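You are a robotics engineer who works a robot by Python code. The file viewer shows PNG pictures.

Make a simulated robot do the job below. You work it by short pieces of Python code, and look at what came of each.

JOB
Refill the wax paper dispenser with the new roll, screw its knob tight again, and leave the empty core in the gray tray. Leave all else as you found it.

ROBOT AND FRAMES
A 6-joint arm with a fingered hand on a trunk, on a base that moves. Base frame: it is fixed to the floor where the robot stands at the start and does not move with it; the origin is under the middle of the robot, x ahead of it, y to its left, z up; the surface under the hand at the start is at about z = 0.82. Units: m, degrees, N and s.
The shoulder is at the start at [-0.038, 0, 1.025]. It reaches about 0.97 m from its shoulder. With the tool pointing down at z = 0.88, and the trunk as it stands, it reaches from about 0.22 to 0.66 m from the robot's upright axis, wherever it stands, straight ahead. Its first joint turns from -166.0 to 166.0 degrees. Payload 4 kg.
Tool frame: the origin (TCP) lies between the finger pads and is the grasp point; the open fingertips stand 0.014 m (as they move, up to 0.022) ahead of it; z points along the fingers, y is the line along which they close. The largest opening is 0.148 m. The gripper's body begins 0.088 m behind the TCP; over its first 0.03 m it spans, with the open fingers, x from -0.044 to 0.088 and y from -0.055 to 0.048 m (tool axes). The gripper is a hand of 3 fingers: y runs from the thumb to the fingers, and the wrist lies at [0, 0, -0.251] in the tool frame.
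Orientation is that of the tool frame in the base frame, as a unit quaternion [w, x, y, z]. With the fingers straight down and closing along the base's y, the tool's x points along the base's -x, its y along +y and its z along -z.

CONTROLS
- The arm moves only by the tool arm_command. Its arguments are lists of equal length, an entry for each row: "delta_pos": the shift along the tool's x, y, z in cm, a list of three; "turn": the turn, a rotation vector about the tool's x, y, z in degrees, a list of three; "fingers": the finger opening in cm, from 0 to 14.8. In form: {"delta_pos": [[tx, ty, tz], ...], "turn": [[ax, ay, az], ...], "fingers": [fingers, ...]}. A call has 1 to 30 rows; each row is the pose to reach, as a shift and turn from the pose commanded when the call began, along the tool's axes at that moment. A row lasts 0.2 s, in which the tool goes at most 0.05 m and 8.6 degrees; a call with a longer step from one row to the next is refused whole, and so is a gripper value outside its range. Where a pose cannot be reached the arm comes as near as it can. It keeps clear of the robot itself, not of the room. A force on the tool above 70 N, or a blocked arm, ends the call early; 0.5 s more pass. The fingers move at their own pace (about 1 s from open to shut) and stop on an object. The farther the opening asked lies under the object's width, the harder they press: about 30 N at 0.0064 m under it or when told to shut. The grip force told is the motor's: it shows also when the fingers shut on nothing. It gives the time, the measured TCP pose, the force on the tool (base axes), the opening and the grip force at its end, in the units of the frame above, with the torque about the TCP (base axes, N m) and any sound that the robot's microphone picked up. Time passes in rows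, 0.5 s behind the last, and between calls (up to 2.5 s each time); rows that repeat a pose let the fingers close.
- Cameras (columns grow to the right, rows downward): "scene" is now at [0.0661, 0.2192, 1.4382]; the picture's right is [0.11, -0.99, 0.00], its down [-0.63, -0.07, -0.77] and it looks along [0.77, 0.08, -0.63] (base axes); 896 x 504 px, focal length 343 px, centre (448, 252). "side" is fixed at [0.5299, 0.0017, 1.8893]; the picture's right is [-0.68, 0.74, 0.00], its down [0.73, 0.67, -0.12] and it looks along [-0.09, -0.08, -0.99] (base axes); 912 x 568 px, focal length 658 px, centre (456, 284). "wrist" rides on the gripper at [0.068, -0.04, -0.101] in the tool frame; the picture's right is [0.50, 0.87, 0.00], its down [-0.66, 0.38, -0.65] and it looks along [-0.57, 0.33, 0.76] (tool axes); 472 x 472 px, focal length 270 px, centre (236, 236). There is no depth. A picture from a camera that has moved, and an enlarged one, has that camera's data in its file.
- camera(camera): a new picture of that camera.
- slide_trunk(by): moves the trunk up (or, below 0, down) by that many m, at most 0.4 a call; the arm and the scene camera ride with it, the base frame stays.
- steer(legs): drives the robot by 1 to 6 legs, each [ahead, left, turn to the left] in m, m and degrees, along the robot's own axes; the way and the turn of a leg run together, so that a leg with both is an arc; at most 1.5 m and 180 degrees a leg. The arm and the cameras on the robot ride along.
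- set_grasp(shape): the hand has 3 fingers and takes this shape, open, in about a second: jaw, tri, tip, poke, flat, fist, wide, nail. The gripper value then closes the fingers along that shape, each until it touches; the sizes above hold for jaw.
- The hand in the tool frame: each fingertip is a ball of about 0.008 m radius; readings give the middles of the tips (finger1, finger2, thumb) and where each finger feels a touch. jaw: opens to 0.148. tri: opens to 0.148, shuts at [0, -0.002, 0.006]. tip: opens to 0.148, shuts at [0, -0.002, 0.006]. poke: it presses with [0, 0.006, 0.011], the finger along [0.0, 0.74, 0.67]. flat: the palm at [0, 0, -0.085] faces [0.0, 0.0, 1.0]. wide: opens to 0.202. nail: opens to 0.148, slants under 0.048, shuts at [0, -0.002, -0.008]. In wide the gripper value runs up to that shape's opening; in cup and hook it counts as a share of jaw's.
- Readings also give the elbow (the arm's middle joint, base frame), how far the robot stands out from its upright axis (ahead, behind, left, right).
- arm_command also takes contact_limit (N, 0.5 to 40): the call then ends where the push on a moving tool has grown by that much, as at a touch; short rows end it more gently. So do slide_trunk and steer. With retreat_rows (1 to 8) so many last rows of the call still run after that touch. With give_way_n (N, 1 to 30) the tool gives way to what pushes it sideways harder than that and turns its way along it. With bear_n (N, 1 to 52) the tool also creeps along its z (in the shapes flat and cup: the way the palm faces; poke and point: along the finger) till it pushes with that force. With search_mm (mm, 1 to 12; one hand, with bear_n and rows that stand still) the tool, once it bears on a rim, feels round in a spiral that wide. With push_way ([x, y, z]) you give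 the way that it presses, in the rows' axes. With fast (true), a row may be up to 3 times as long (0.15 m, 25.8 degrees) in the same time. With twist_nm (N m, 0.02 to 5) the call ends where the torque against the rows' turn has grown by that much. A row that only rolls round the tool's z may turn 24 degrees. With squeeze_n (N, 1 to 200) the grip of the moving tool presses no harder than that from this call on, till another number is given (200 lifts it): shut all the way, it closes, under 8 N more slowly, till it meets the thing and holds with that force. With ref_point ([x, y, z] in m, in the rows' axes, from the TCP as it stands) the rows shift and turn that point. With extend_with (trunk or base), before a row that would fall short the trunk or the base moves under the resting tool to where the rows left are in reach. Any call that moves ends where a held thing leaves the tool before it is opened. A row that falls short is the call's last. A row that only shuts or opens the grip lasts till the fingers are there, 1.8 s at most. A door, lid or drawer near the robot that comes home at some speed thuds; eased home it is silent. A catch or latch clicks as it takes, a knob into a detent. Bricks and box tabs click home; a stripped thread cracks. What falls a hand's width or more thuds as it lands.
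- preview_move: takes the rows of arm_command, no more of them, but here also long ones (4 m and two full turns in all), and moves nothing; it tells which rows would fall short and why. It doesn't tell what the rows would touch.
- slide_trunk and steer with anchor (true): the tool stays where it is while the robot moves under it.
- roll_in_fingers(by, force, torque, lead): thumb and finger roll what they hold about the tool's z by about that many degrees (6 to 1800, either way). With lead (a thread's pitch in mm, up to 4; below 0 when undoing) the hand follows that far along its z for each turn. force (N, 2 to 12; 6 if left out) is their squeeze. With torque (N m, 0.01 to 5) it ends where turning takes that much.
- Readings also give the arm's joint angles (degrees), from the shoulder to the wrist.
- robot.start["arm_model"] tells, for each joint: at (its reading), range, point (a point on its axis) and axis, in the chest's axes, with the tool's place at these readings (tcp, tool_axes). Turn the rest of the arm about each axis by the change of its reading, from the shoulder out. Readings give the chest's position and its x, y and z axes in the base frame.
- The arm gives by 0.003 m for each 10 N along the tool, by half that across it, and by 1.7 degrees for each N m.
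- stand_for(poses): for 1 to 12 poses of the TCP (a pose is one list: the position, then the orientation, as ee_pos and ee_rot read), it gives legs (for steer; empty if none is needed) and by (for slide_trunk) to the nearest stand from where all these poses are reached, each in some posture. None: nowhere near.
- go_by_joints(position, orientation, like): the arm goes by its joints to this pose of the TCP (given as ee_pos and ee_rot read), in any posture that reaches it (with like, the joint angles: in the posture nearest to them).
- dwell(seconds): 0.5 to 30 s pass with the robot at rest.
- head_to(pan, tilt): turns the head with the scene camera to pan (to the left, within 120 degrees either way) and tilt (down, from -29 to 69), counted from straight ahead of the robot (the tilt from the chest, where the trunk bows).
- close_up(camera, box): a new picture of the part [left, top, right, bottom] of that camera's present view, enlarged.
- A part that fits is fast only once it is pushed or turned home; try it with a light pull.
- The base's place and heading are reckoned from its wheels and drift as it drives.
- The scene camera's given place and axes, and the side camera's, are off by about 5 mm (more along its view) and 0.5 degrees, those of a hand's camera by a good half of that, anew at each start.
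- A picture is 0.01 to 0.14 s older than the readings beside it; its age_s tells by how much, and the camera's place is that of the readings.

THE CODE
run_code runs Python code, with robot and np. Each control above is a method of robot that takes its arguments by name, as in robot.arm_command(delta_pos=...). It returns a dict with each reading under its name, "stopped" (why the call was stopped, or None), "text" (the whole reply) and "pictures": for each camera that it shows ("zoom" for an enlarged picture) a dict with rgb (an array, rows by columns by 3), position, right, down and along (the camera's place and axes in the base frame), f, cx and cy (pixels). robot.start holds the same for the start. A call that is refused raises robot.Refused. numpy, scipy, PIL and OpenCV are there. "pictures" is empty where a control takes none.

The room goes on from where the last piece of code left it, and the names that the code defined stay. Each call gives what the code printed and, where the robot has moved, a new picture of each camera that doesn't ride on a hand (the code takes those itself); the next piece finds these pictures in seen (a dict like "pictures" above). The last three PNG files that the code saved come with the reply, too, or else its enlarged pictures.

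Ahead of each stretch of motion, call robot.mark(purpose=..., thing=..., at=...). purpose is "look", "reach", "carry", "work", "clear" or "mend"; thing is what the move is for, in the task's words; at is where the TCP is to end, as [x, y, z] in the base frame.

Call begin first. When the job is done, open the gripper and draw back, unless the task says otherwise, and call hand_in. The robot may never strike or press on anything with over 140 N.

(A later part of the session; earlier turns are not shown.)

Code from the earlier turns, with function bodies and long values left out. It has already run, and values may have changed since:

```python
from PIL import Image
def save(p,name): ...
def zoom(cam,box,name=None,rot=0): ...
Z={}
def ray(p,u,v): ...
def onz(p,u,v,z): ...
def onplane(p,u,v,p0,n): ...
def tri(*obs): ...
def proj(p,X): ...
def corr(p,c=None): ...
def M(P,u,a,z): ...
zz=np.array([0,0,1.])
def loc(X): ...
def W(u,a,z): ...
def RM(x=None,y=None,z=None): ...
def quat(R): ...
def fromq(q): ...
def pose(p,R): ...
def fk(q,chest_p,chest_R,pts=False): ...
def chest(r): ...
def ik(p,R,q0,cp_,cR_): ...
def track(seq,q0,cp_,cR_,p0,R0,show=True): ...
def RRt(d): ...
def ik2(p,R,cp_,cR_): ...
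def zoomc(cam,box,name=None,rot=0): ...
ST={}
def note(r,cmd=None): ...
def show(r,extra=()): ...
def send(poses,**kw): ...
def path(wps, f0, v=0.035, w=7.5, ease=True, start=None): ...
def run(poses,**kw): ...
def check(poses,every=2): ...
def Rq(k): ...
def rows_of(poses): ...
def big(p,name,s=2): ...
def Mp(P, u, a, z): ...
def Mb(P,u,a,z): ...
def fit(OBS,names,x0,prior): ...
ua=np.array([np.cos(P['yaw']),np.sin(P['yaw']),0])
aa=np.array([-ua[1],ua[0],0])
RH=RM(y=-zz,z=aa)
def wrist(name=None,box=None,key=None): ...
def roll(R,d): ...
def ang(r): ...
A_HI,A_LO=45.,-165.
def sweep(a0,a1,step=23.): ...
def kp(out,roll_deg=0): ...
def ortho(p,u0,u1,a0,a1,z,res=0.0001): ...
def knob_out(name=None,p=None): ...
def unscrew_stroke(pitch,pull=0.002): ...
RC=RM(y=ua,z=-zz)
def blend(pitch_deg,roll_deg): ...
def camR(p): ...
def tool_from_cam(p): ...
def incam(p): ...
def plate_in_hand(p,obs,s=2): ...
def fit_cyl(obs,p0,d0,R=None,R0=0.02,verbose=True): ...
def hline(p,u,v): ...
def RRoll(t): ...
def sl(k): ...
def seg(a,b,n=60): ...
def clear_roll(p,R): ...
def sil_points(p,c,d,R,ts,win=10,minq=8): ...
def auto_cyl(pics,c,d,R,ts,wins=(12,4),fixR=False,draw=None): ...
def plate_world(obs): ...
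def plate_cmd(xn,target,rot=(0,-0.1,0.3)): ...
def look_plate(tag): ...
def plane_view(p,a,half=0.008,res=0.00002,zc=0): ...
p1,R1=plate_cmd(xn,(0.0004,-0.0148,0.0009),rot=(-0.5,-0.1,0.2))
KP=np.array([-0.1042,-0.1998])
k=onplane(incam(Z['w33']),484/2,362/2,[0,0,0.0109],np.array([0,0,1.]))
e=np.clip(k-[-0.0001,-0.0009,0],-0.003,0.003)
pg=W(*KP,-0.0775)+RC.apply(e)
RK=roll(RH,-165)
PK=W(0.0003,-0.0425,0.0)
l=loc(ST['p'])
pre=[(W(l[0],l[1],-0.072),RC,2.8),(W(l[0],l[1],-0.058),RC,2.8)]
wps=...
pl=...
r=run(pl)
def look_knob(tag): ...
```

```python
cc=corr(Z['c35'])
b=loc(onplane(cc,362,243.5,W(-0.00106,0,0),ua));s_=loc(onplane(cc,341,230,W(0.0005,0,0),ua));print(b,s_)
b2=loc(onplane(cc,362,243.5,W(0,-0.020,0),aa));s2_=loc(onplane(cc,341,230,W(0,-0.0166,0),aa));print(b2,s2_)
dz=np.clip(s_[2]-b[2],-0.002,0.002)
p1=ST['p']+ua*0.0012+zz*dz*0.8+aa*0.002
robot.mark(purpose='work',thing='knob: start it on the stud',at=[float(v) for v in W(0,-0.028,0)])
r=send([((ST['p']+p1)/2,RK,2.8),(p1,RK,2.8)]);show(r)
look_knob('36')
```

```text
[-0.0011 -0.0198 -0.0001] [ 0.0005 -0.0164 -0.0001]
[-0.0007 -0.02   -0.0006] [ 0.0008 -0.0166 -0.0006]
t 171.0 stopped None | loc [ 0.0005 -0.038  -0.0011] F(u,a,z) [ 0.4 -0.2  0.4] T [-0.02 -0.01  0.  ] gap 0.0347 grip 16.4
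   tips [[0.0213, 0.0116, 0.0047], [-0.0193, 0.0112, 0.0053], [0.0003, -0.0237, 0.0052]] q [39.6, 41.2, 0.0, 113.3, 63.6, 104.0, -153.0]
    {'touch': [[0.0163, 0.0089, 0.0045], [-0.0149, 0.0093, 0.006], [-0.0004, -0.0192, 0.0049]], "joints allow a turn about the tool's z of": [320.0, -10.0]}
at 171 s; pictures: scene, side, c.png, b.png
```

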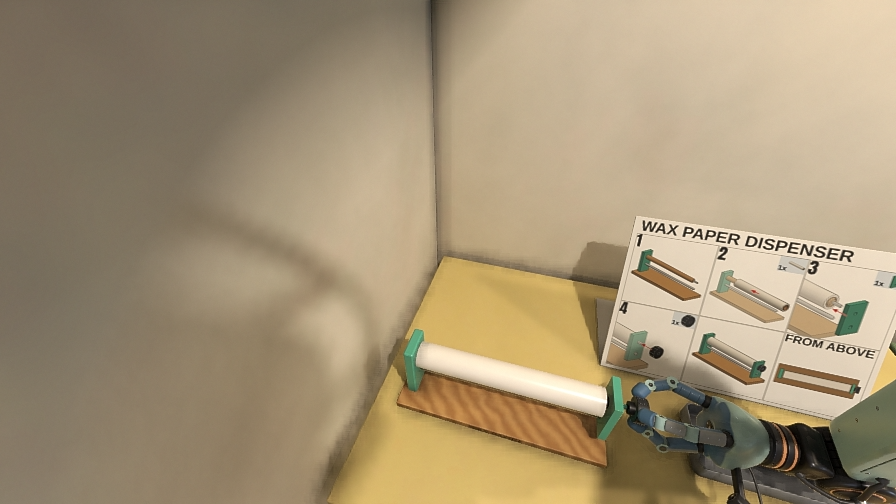

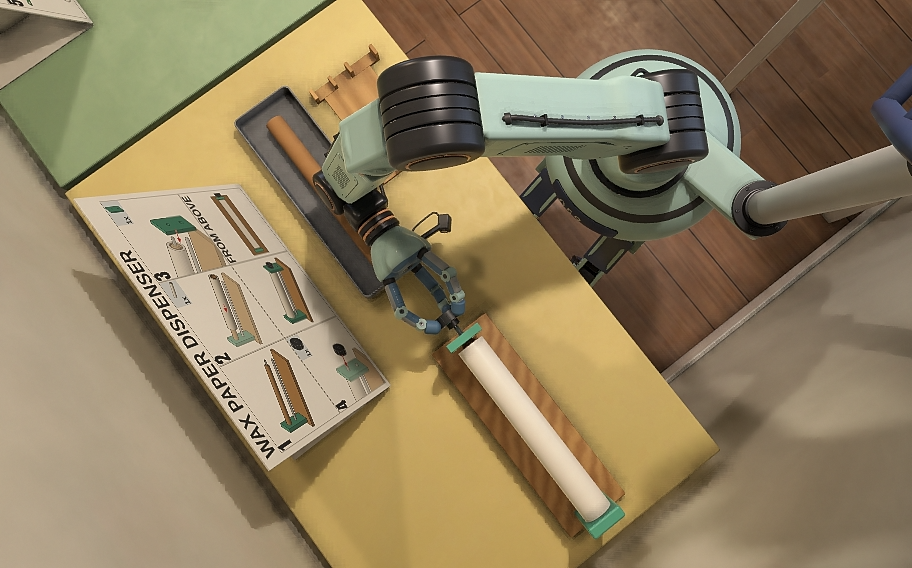

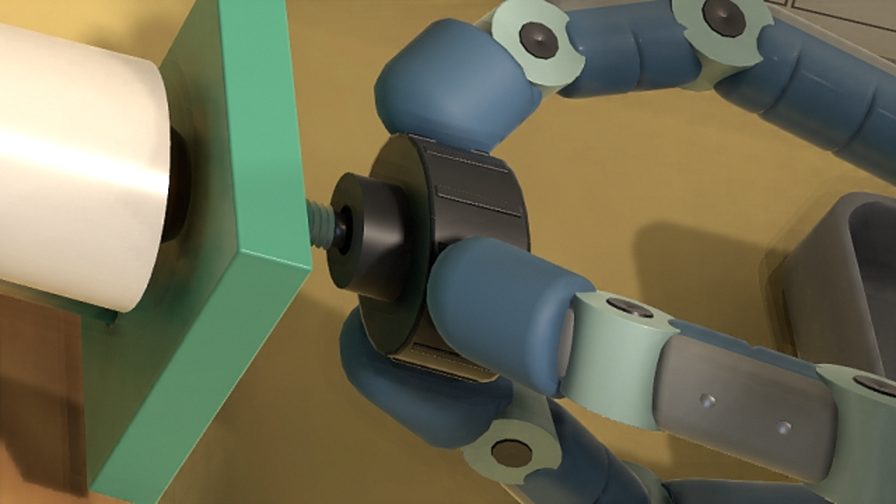

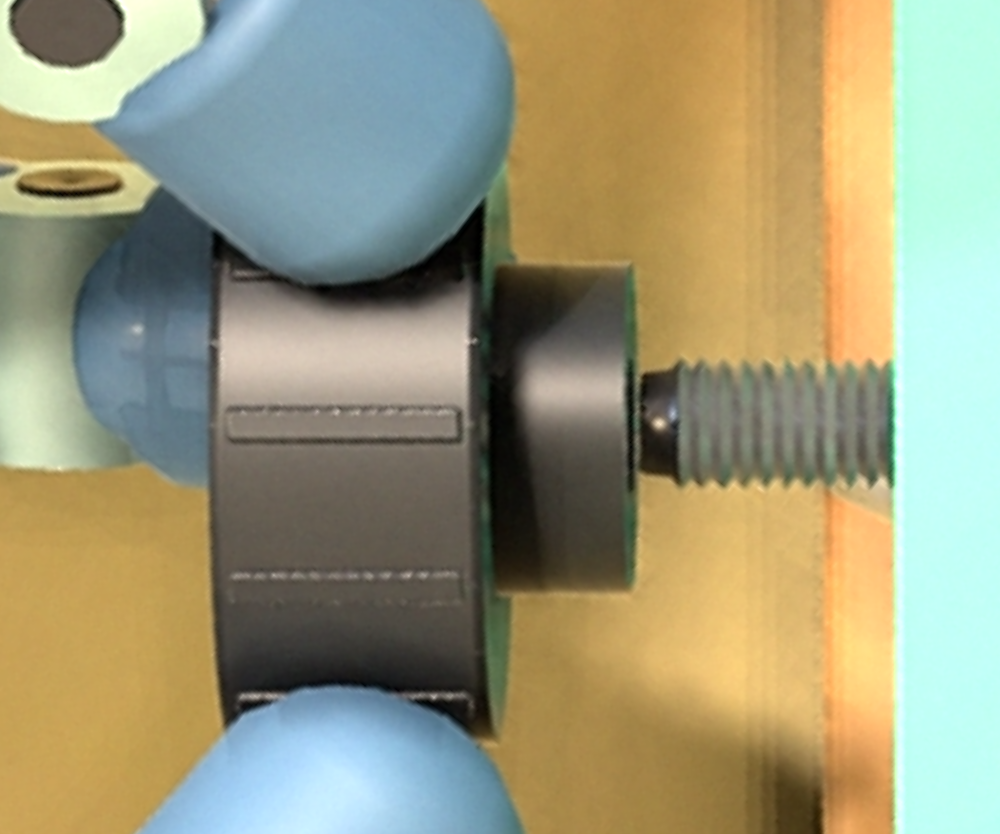

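```python
p0=ST['p'].copy();PKA=p0.copy()
pl=[(p0+aa*d,RK,2.8) for d in (0.001,0.002,0.0035,0.0055,0.0075,0.009,0.0105,0.012,0.013,0.014,0.015,0.016)]
r=send(pl,contact_limit=3);show(r);print(loc(p0))
look_knob('37')
print(knob_out()[0])
```

```text
t 172.8 stopped stopped in row 6: the force on the tool changed by as much as was asked; the commanded pose now lies on the row's line, as far along as the tool got | loc [ 0.0007 -0.0322  0.0002] F(u,a,z) [-1.2 -0.6 -1.8] T [-0.01 -0.    0.03] gap 0.0344 grip 16.1
   tips [[0.0213, 0.0116, 0.0047], [-0.0194, 0.0107, 0.0054], [0.0003, -0.0237, 0.0052]] q [38.9, 40.8, 0.0, 113.9, 64.2, 103.6, -153.0]
    {'touch': [[0.0158, 0.009, 0.005], [-0.0144, 0.0086, 0.0053], [0.0, -0.0187, 0.0047]], "joints allow a turn about the tool's z of": [320.0, -10.0], 'stopped in row 6': "the force on the tool changed by as much as was asked; the commanded pose now lies on the row's line, as far along as the tool got"}
[ 0.0015 -0.0405  0.    ]
0.010299999999999997
at 173 s; pictures: scene, side, c.png, b.png
```

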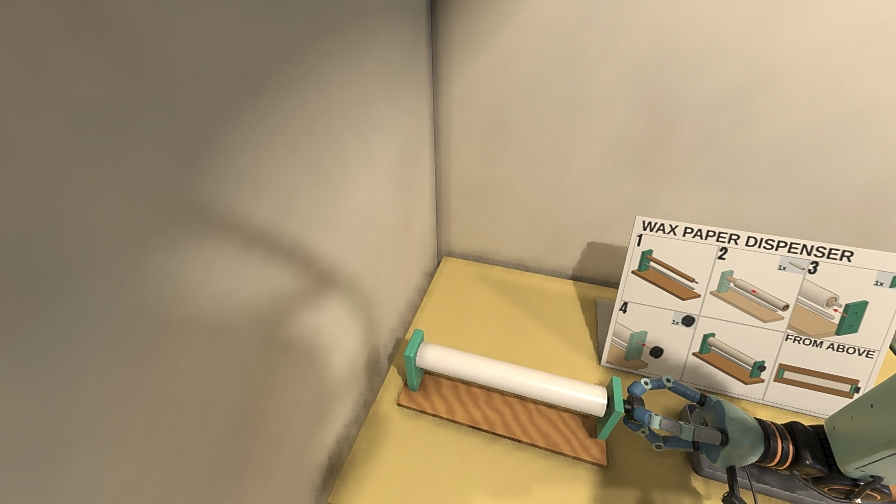

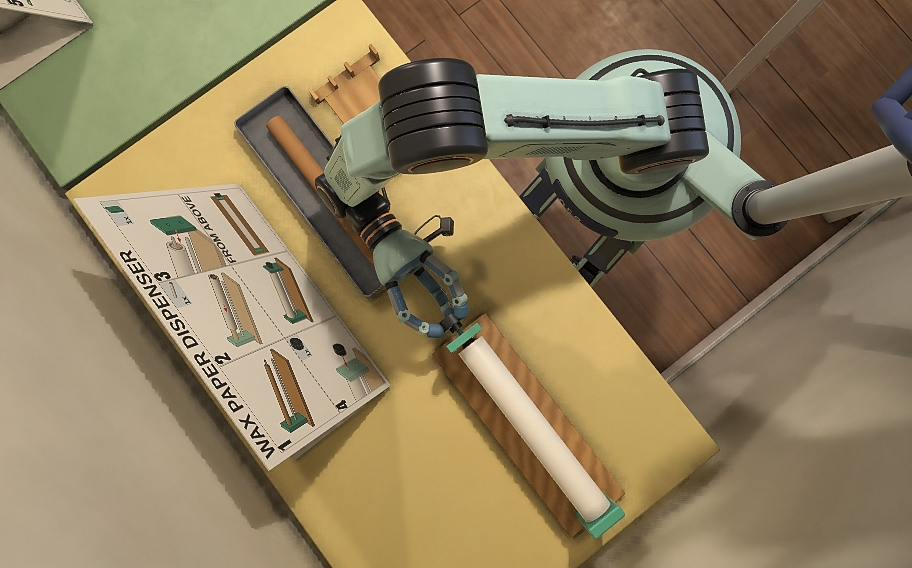

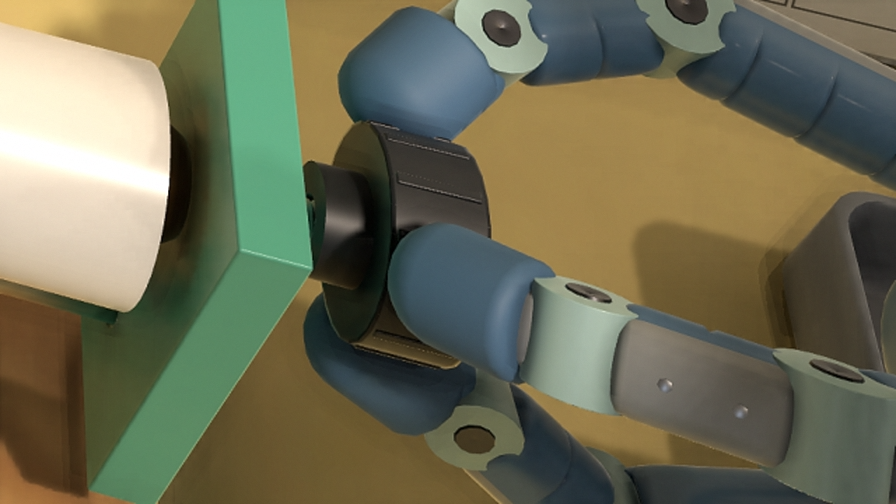

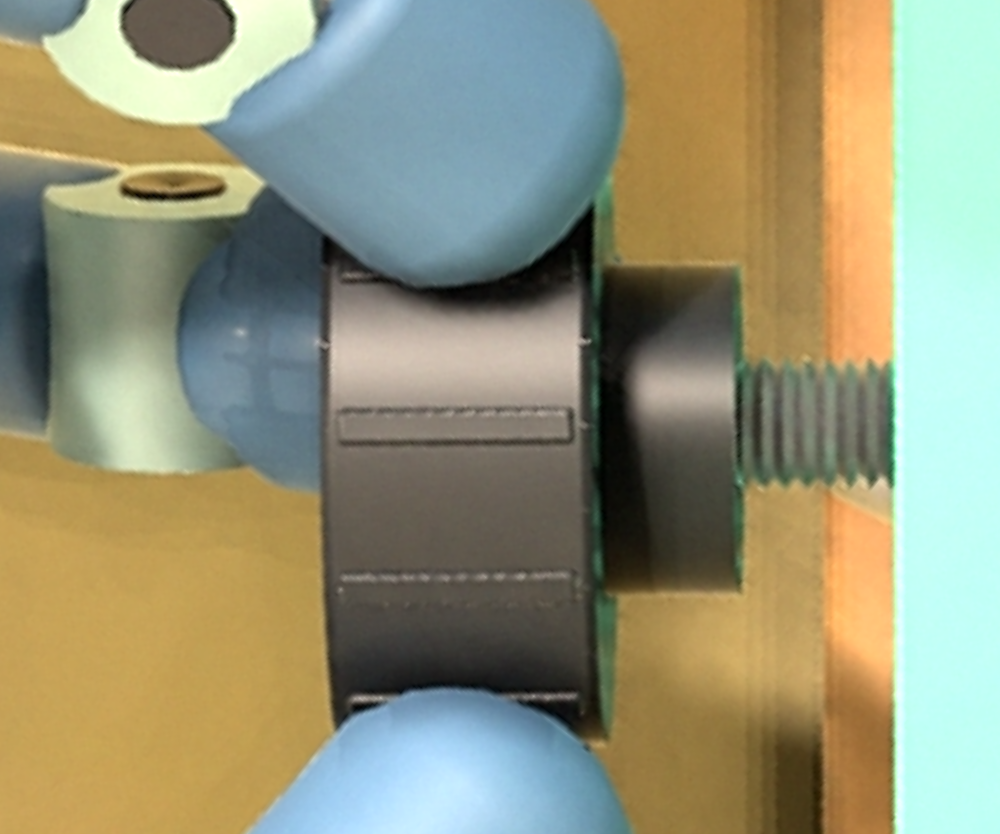

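```python
ST['R']=RK
p0=ST['p']-0.0003*ua-0.0005*zz;PKA=p0.copy()
pl=[(p0+aa*d,RK,2.8) for d in (0.001,0.002,0.003,0.004,0.005,0.006,0.007,0.008,0.009)]
r=send(pl,contact_limit=4);show(r)
look_knob('38')
print(knob_out()[0])
```

```text
t 175.3 stopped stopped in row 9: the force on the tool changed by as much as was asked; the commanded pose now lies on the row's line, as far along as the tool got | loc [ 0.0011 -0.0272  0.0004] F(u,a,z) [-2.8 -1.8 -1.4] T [-0.01  0.01  0.  ] gap 0.0345 grip 16.1
   tips [[0.0207, 0.0106, 0.0048], [-0.0189, 0.0107, 0.0054], [0.0003, -0.0237, 0.0052]] q [38.3, 40.7, 0.0, 114.4, 64.7, 103.2, -153.2]
    {'touch': [[0.0167, 0.0092, 0.0049], [-0.0153, 0.0088, 0.0046], [-0.0002, -0.0183, 0.0044]], "joints allow a turn about the tool's z of": [320.0, -10.0], 'stopped in row 9': "the force on the tool changed by as much as was asked; the commanded pose now lies on the row's line, as far along as the tool got"}
0.005299999999999999
at 175 s; pictures: scene, side, c.png, b.png
```

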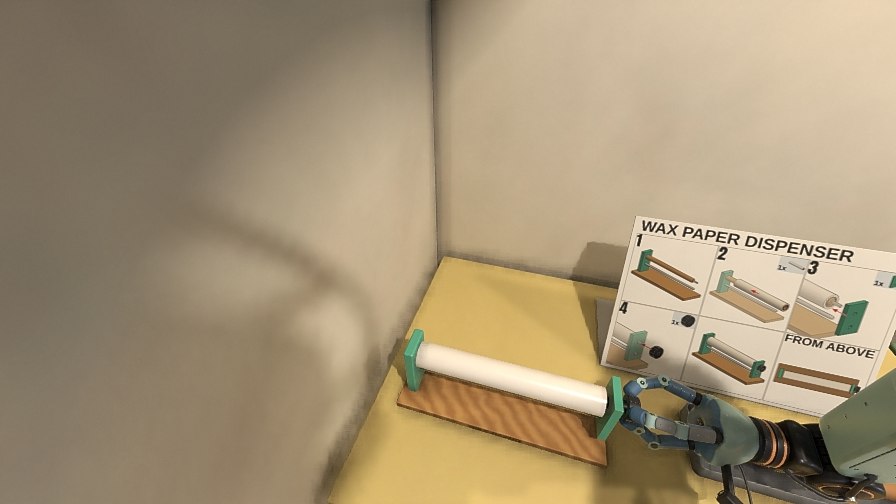

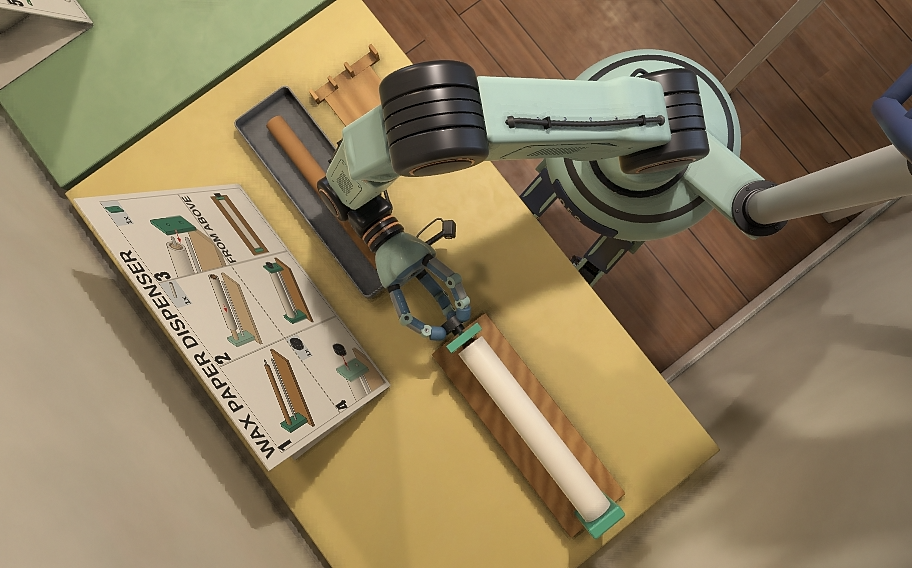

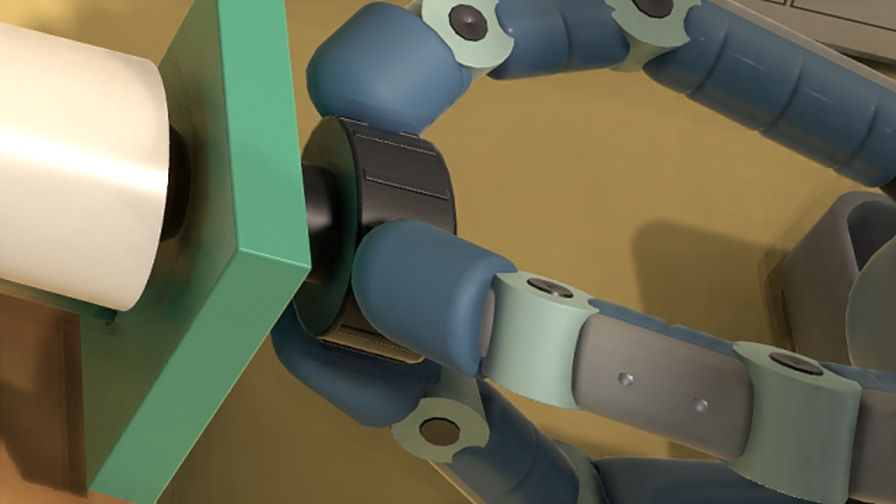

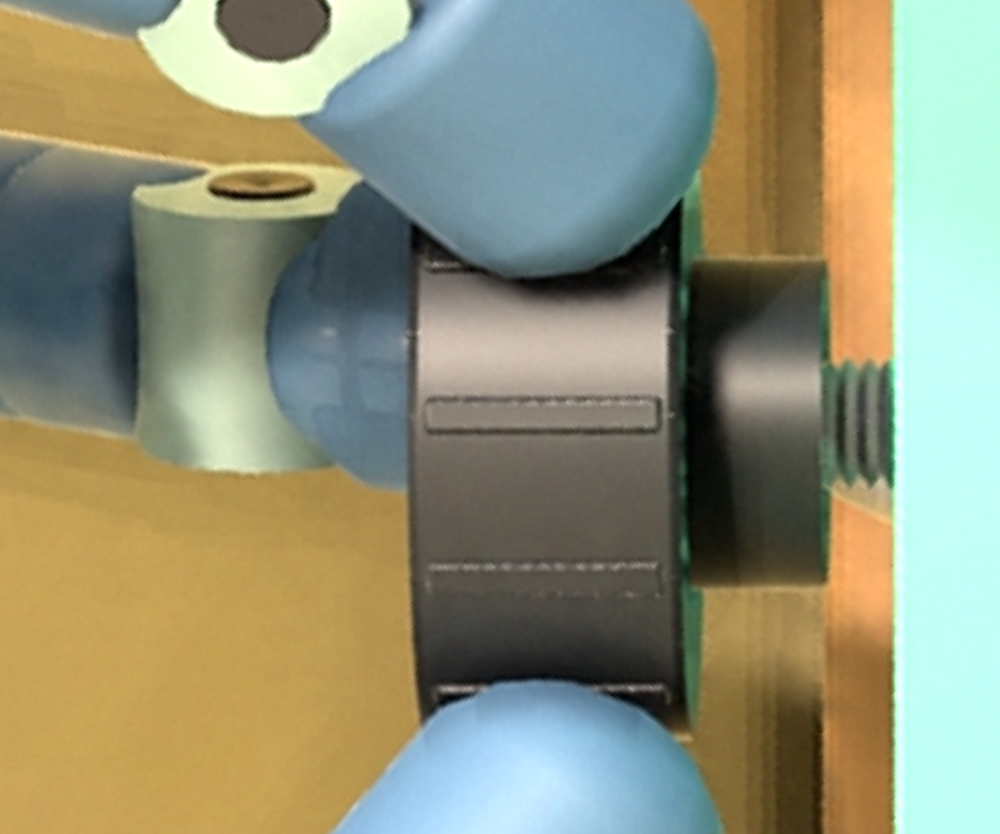

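```python
robot.mark(purpose='work',thing='knob: screw tight',at=[float(v) for v in W(0,-0.022,0)])
ST['R']=RK
l=loc(ST['p']);print(l)
AX=np.array([l[0]-0.0006,l[2]-0.0003])
def kq(a): return W(AX[0],a,AX[1])
pl=[(kq(l[1]+0.0005+0.00073*k),roll(RH,A_LO+(A_HI-A_LO)*k),2.8) for k in sweep(A_LO,A_HI,20)]
pl+=[pl[-1]]*2
r=send(pl,twist_nm=0.3);show(r);print(ang(r))
ko,_=knob_out('a.png');print('out',ko)
```

```text
[ 0.0011 -0.0272  0.0004]
t 178.2 stopped None | loc [-0.0015 -0.0246  0.0003] F(u,a,z) [-2.9 -0.9 -0.4] T [-0.06 -0.04  0.01] gap 0.0355 grip 16.2
   tips [[0.0205, 0.0115, 0.0055], [-0.0204, 0.0125, 0.005], [-0.0002, -0.0225, 0.0048]] q [38.2, 40.7, 0.0, 114.6, 64.7, 103.3, 56.6]
    {'mean force': [-3.24, 0.11, -0.48], 'touch': [[0.0163, 0.0092, 0.0049], [-0.0151, 0.0093, 0.0049], [0.0002, -0.0184, 0.0047]], "joints allow a turn about the tool's z of": [110.0, -220.0]}
[ 0.0587 -0.5023 44.9987]
out 0.004399999999999998
at 178 s; pictures: scene, side, a.png
```

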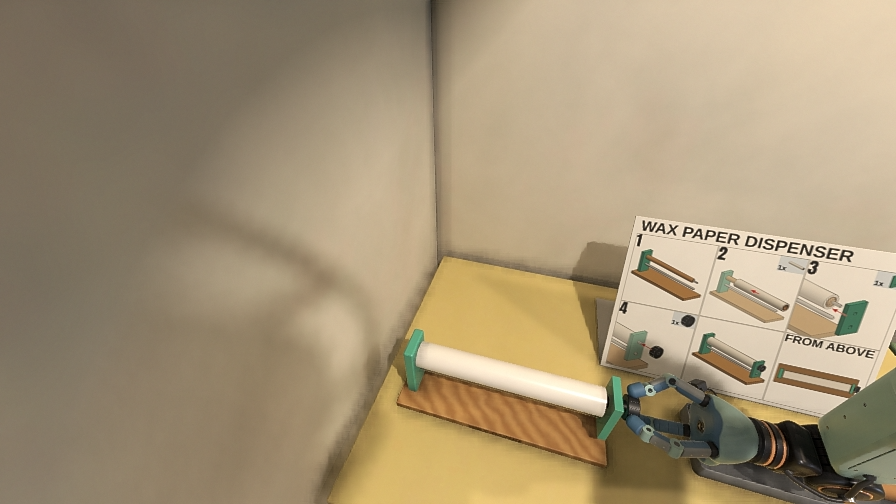

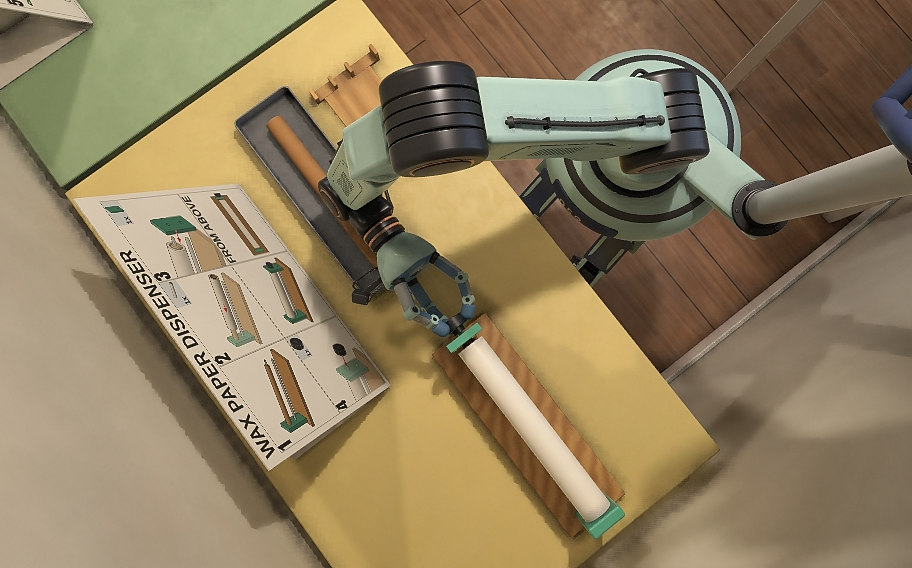

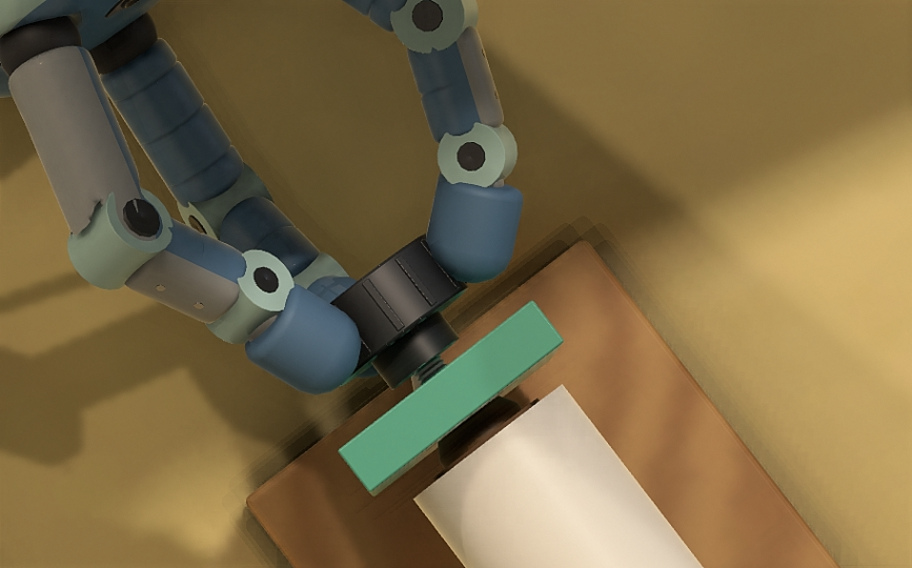

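```python
OUT=0.0043
AX[0]-=0.0005
def back_rows(a_from,out,to=A_LO):
    p0=ST['p'].copy();p1=kq(-0.0232-out)
    pl=[(p0,ST['R'],4.7)]+[(p0+(p1-p0)*k,roll(RH,a_from+(to-a_from)*k),4.7) for k in sweep(a_from,to)]
    return pl+[(p1,roll(RH,to),2.8)]
for i in range(5):
    pl=back_rows(A_HI,OUT)
    pl+=[(kq(-0.0232-OUT+0.00073*k),roll(RH,A_LO+(A_HI-A_LO)*k),2.8) for k in sweep(A_LO,A_HI)]
    pl+=[pl[-1]]*2
    r=send(pl,squeeze_n=12);OUT-=0.00073
    mf=np.array(r.get('mean force',r['ft_force']));ko,_=knob_out('a.png')
    print(i,'t',r['t'],r['stopped'],'loc',loc(r['ee_pos']),'F',np.round([mf@ua,mf@aa,mf[2]],1),'Ta',round(float(np.dot(r['wrist_torque'],aa)),2),'out',round(ko,4),'exp',round(OUT,4),r.get('sound',''))
    AX+=np.clip(np.array([mf@ua,mf[2]])*0.00012,-0.0005,0.0005)
    if r['stopped'] or (OUT>0.002 and abs(ko-OUT)>0.0006): break
```

```text
0 t 184.7 None loc [-0.0011 -0.024   0.0005] F [0.5 0.3 0.5] Ta -0.08 out 0.0037 exp 0.0036 
1 t 191.1 None loc [-0.0007 -0.0241 -0.0009] F [-1.3  2.4 -0.2] Ta -0.07 out 0.0029 exp 0.0028 
2 t 197.9 None loc [ 0.    -0.023  0.   ] F [ 1.3  1.5 -0.2] Ta -0.02 out 0.0022 exp 0.0021 
3 t 204.7 None loc [-0.0029 -0.022  -0.0004] F [-0.5  1.  -0.3] Ta 0.0 out 0.0015 exp 0.0014 
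4 t 211.3 None loc [-0.0019 -0.0211 -0.0013] F [-0.7  0.  -0.1] Ta -0.03 out 0.0015 exp 0.0007
at 211 s; pictures: scene, side, a.png
```

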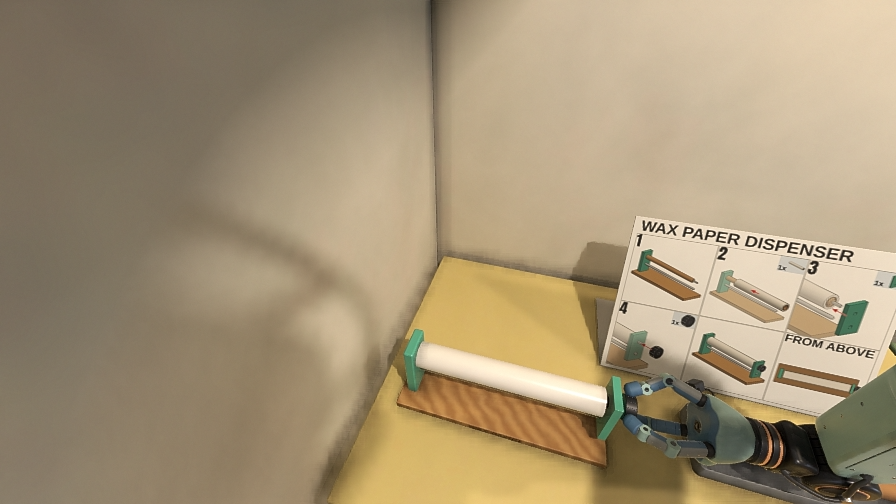

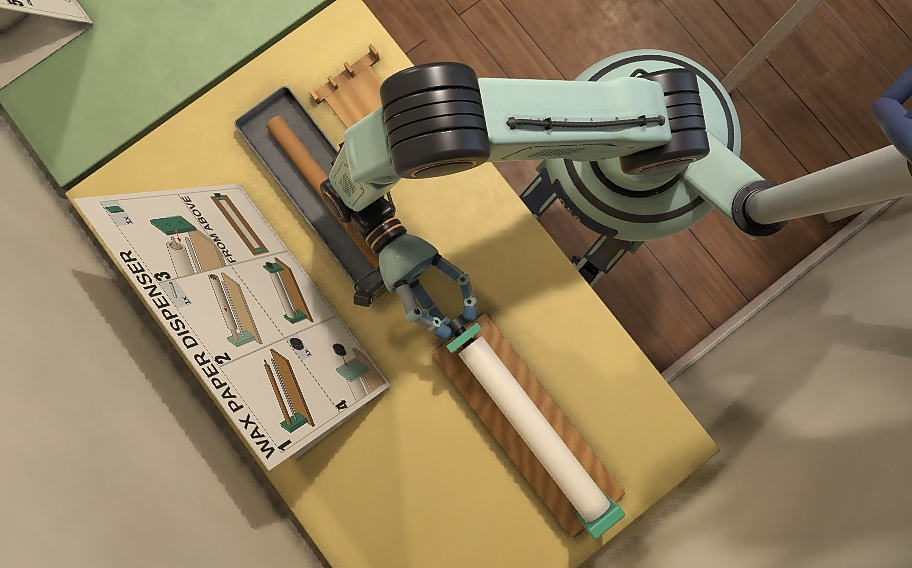

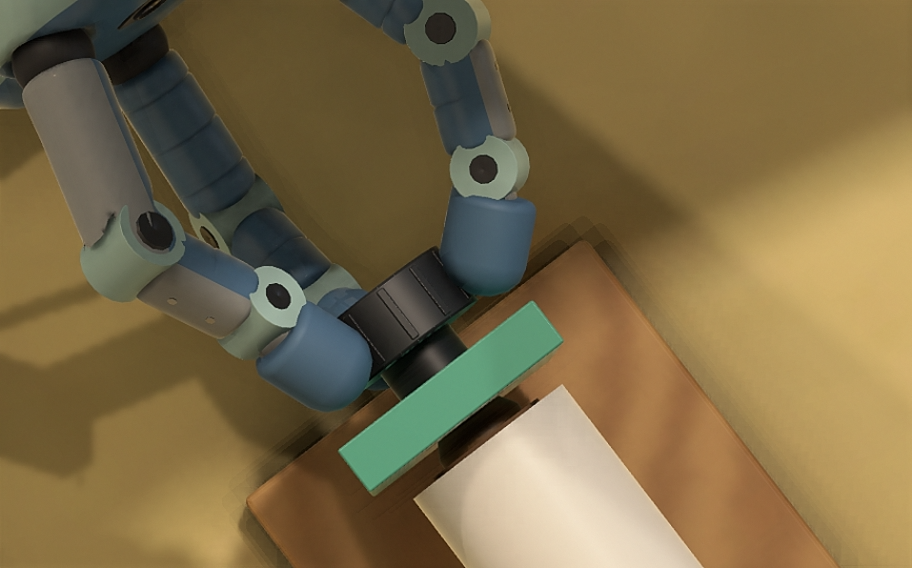

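```python
def face(p,u0=-0.006,u1=0.002):
    im=ortho(p,u0,u1,-0.035,-0.015,0.015,res=0.00005);g=im.mean((0,2));d=np.gradient(g)
    i=np.argmin(d[100:260])+100;return round(-(-0.035+i*0.00005),5)
print('tight face',face(Z['s2_knob']),face(Z['s_knob']),'now',face(Z['slast']))
r=send(back_rows(A_HI,OUT+0.0008),squeeze_n=16);show(r)
angs=list(np.arange(-150,-29,20.))+list(np.arange(-20,46,6.5))
pl=[(kq(-0.0232-OUT-0.0008+0.00073*(a+165)/210),roll(RH,a),2.8) for a in angs]
r=send(pl,twist_nm=0.25);show(r);print(ang(r))
knob_out('a.png');print('face',face(Z['slast']))
wrist('b.png',[116,116,356,356],'w40')
```

```text
tight face 0.0247 0.02465 now 0.0253
t 215.7 stopped None | loc [ 0.0003 -0.0219  0.0005] F(u,a,z) [ 0.1  0.8 -1.1] T [0.02 0.01 0.02] gap 0.0338 grip 11.5
   tips [[0.021, 0.0117, 0.0057], [-0.0198, 0.0122, 0.005], [-0.0001, -0.0232, 0.0048]] q [37.8, 40.6, 0.0, 115.0, 65.1, 103.0, -154.0]
    {'touch': [[0.0157, 0.01, 0.0051], [-0.0166, 0.0091, 0.0049], [-0.0006, -0.0182, 0.005]], "joints allow a turn about the tool's z of": [320.0, -10.0]}
t 219.7 stopped None | loc [-0.0002 -0.0215  0.0005] F(u,a,z) [-1.4  4.7  3.4] T [ 0.02 -0.08  0.02] gap 0.0335 grip 15.7
   tips [[0.02, 0.0118, 0.0053], [-0.0198, 0.0122, 0.005], [-0.0001, -0.0232, 0.0048]] q [37.9, 40.6, 0.0, 115.1, 65.2, 103.0, 55.9]
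    {'touch': [[0.0162, 0.0099, 0.0047], [-0.0157, 0.009, 0.0056], [-0.0002, -0.0197, 0.0049]], "joints allow a turn about the tool's z of": [110.0, -220.0]}
[ 0.1793 -0.0959 44.5879]
face 0.0246
at 220 s; pictures: scene, side, a.png, b.png
```

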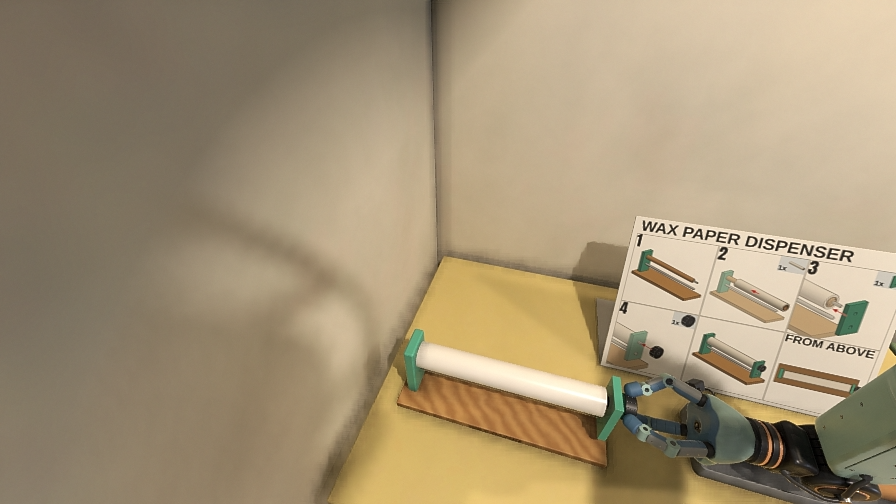

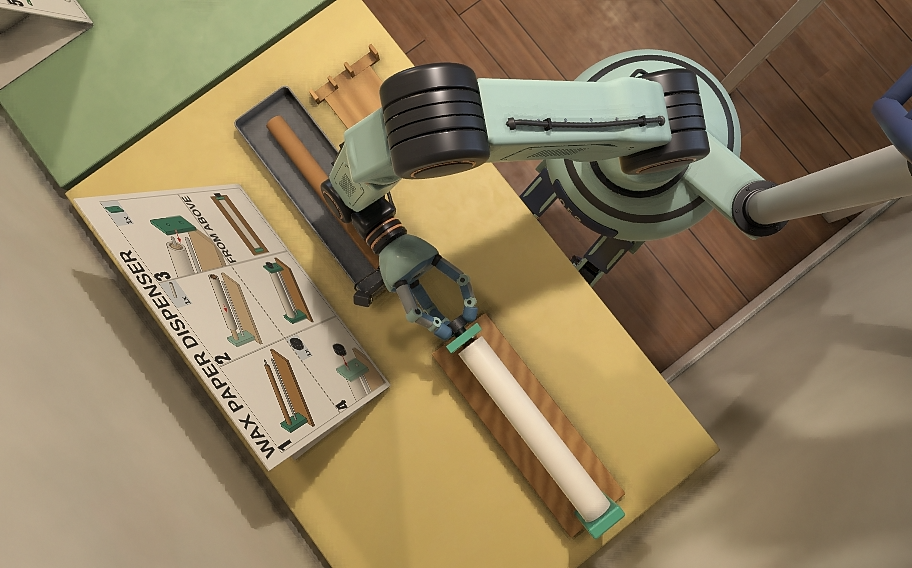

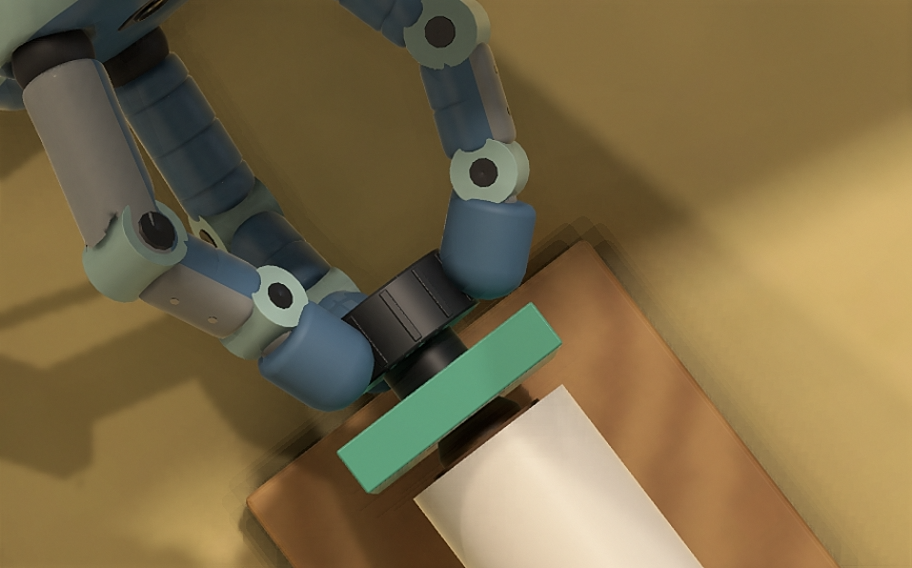

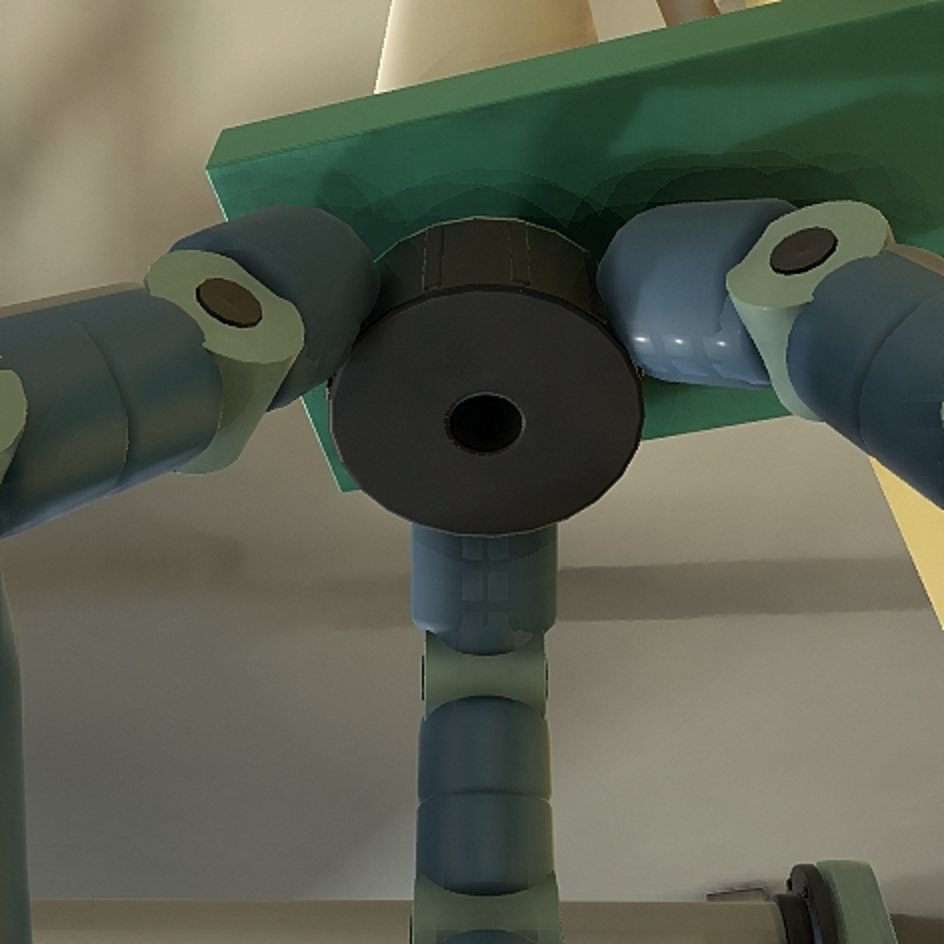

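```python
ST['R']=roll(RH,45.0)
AX+=np.array([-0.0001,0.0004])
r=send(back_rows(A_HI,0.0006,to=-75.)+[(kq(-0.0238),roll(RH,-75),2.6)],squeeze_n=22);show(r)
pl=[(kq(-0.0238+0.0002*(a+75)/120),roll(RH,a),2.6) for a in np.arange(-71,45.1,4.)]
r=send(pl,twist_nm=0.25);show(r);print(ang(r));print(r['text'][:400])
knob_out('a.png');print('face',face(Z['slast']))
wrist('b.png',[116,116,356,356],'w41')
```

```text
t 224.0 stopped None | loc [-0.0004 -0.0206 -0.0009] F(u,a,z) [-0.7  0.1 -0.5] T [ 0.   -0.01  0.01] gap 0.0344 grip 17.2
   tips [[0.0201, 0.0109, 0.0046], [-0.0212, 0.0123, 0.0057], [0.0007, -0.0232, 0.0055]] q [37.9, 40.3, 0.0, 115.4, 65.3, 102.7, -64.0]
    {'mean force': [-0.64, 0.29, 0.26], 'touch': [[0.0162, 0.0093, 0.0048], [-0.0163, 0.0089, 0.005], [-0.0001, -0.0177, 0.0051]], "joints allow a turn about the tool's z of": [230.0, -100.0]}
t 227.3 stopped stopped in row 8: the torque grew by the amount asked; the commanded pose is now the measured one | loc [-0.0004 -0.0204 -0.0012] F(u,a,z) [ 1.1  0.4 -0.6] T [-0.01 -0.22  0.  ] gap 0.0339 grip 21.8
   tips [[0.0205, 0.01, 0.005], [-0.0204, 0.0131, 0.0055], [0.0007, -0.0232, 0.0055]] q [37.7, 40.5, 0.0, 115.1, 65.1, 102.9, -37.5]
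    {'touch': [[0.0162, 0.009, 0.0056], [-0.0166, 0.0089, 0.0045], [0.0008, -0.0178, 0.0043]], "joints allow a turn about the tool's z of": [210.0, -130.0], 'stopped in row 8': 'the torque grew by the amount asked; the commanded pose is now the measured one'}
[  0.185   -0.277  -48.7955]
t: 227.3
ee_pos: [0.4922, -0.0427, 0.9194]
ee_rot: [-0.616, 0.667, 0.234, 0.348]
ft_force: [1.2, 0.2, -0.6]
wrist_torque: [-0.05, -0.21, 0.0]
finger_gap: 0.0339
grasp_force: 21.8
shape: tip
fingertips: [[0.0205, 0.01, 0.005], [-0.0204, 0.0131, 0.0055], [0.0007, -0.0232, 0.0055]]
touch: [[0.0162, 0.009, 0.0056], [-0.0166, 0.0089, 0.0045], [0.0008, -0.0178, 0.0043]]
joint angles: [37.7, 40.5, 0.0, 1
face 0.02455
at 227 s; pictures: scene, side, a.png, b.png
```

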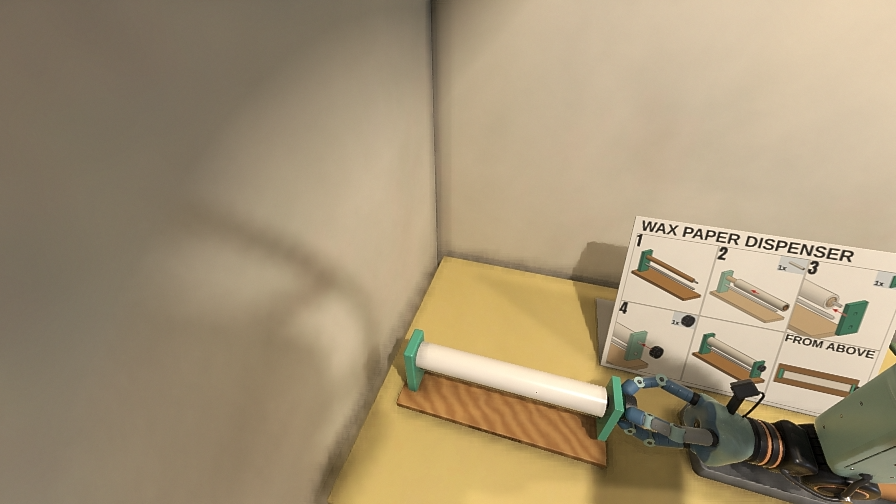

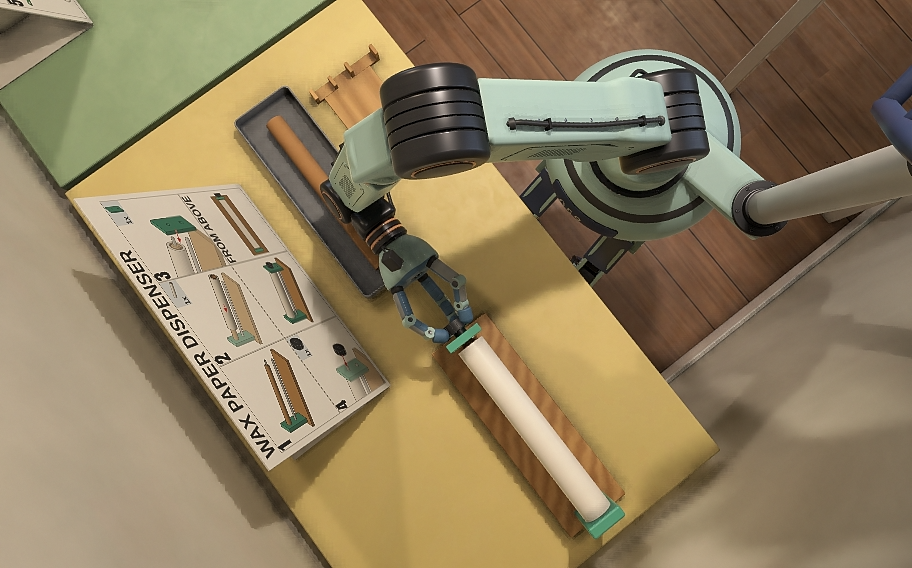

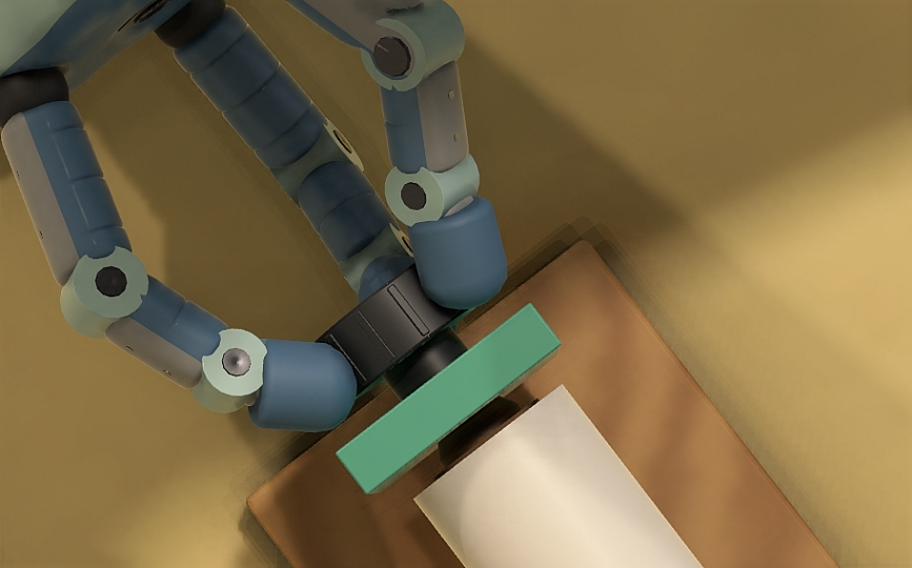

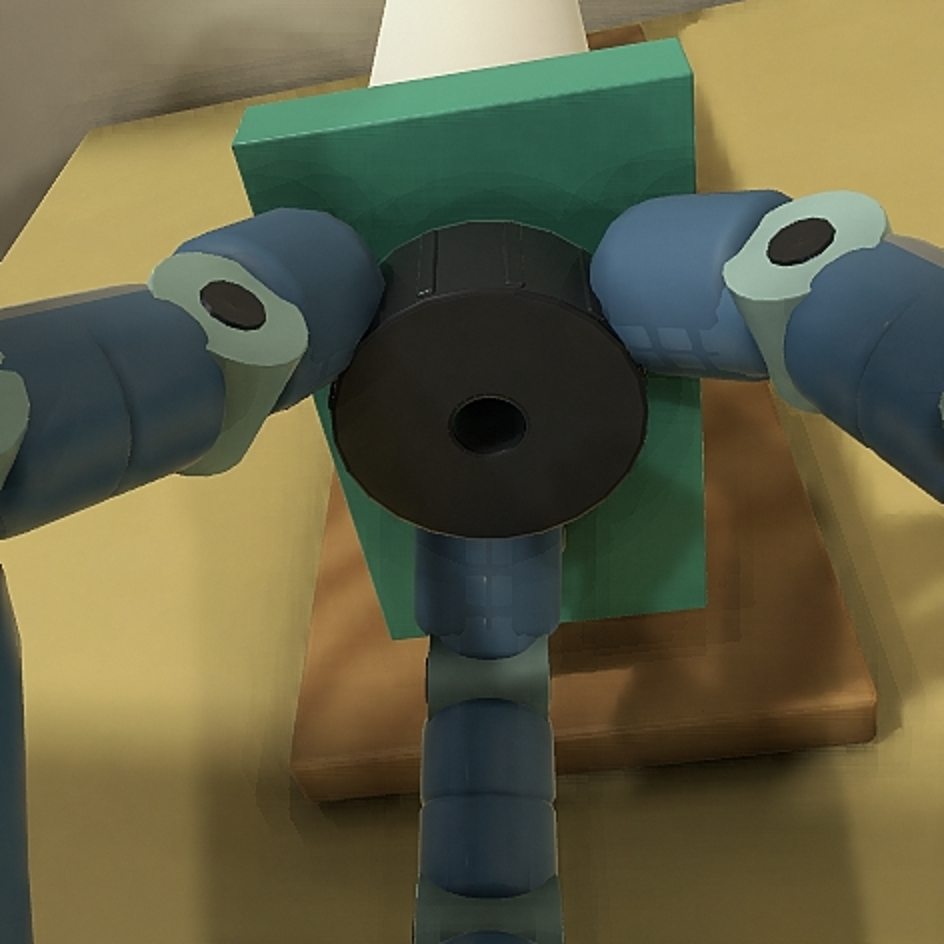

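```python
p0,R0=ST['p'].copy(),ST['R']
pl=[(p0,roll(R0,a),2.5) for a in np.arange(2.5,30.1,2.5)]
r=send(pl,twist_nm=0.22,squeeze_n=28);show(r);print(ang(r));print([l_ for l_ in r['text'].split('\n') if 'sound' in l_ or 'hear' in l_])
knob_out('a.png');print('face',face(Z['slast']))
wrist('b.png',[116,116,356,356],'w42')
Image.fromarray(np.clip(np.concatenate([ortho(Z[k],-0.03,0.03,-0.035,0.025,0.015) for k in ('s2_knob','slast')],1)*1.6,0,255).astype(np.uint8)).save('c.png')
```

```text
t 229.8 stopped stopped in row 7: the torque grew by the amount asked; the commanded pose is now the measured one | loc [-0.0003 -0.0202 -0.001 ] F(u,a,z) [0.7 0.2 0.1] T [-0.   -0.33 -0.01] gap 0.0339 grip 28.0
   tips [[0.0202, 0.0109, 0.0045], [-0.0204, 0.0131, 0.0055], [0.0007, -0.0232, 0.0055]] q [37.6, 40.7, 0.0, 115.0, 65.1, 103.2, -24.7]
    {'touch': [[0.016, 0.0093, 0.0047], [-0.0163, 0.008, 0.0052], [0.001, -0.0179, 0.0053]], "joints allow a turn about the tool's z of": [190.0, -140.0], 'stopped in row 7': 'the torque grew by the amount asked; the commanded pose is now the measured one'}
[  0.4816  -0.3726 -36.0158]
[]
face 0.0245
at 230 s; pictures: scene, side, a.png, b.png, c.png
```

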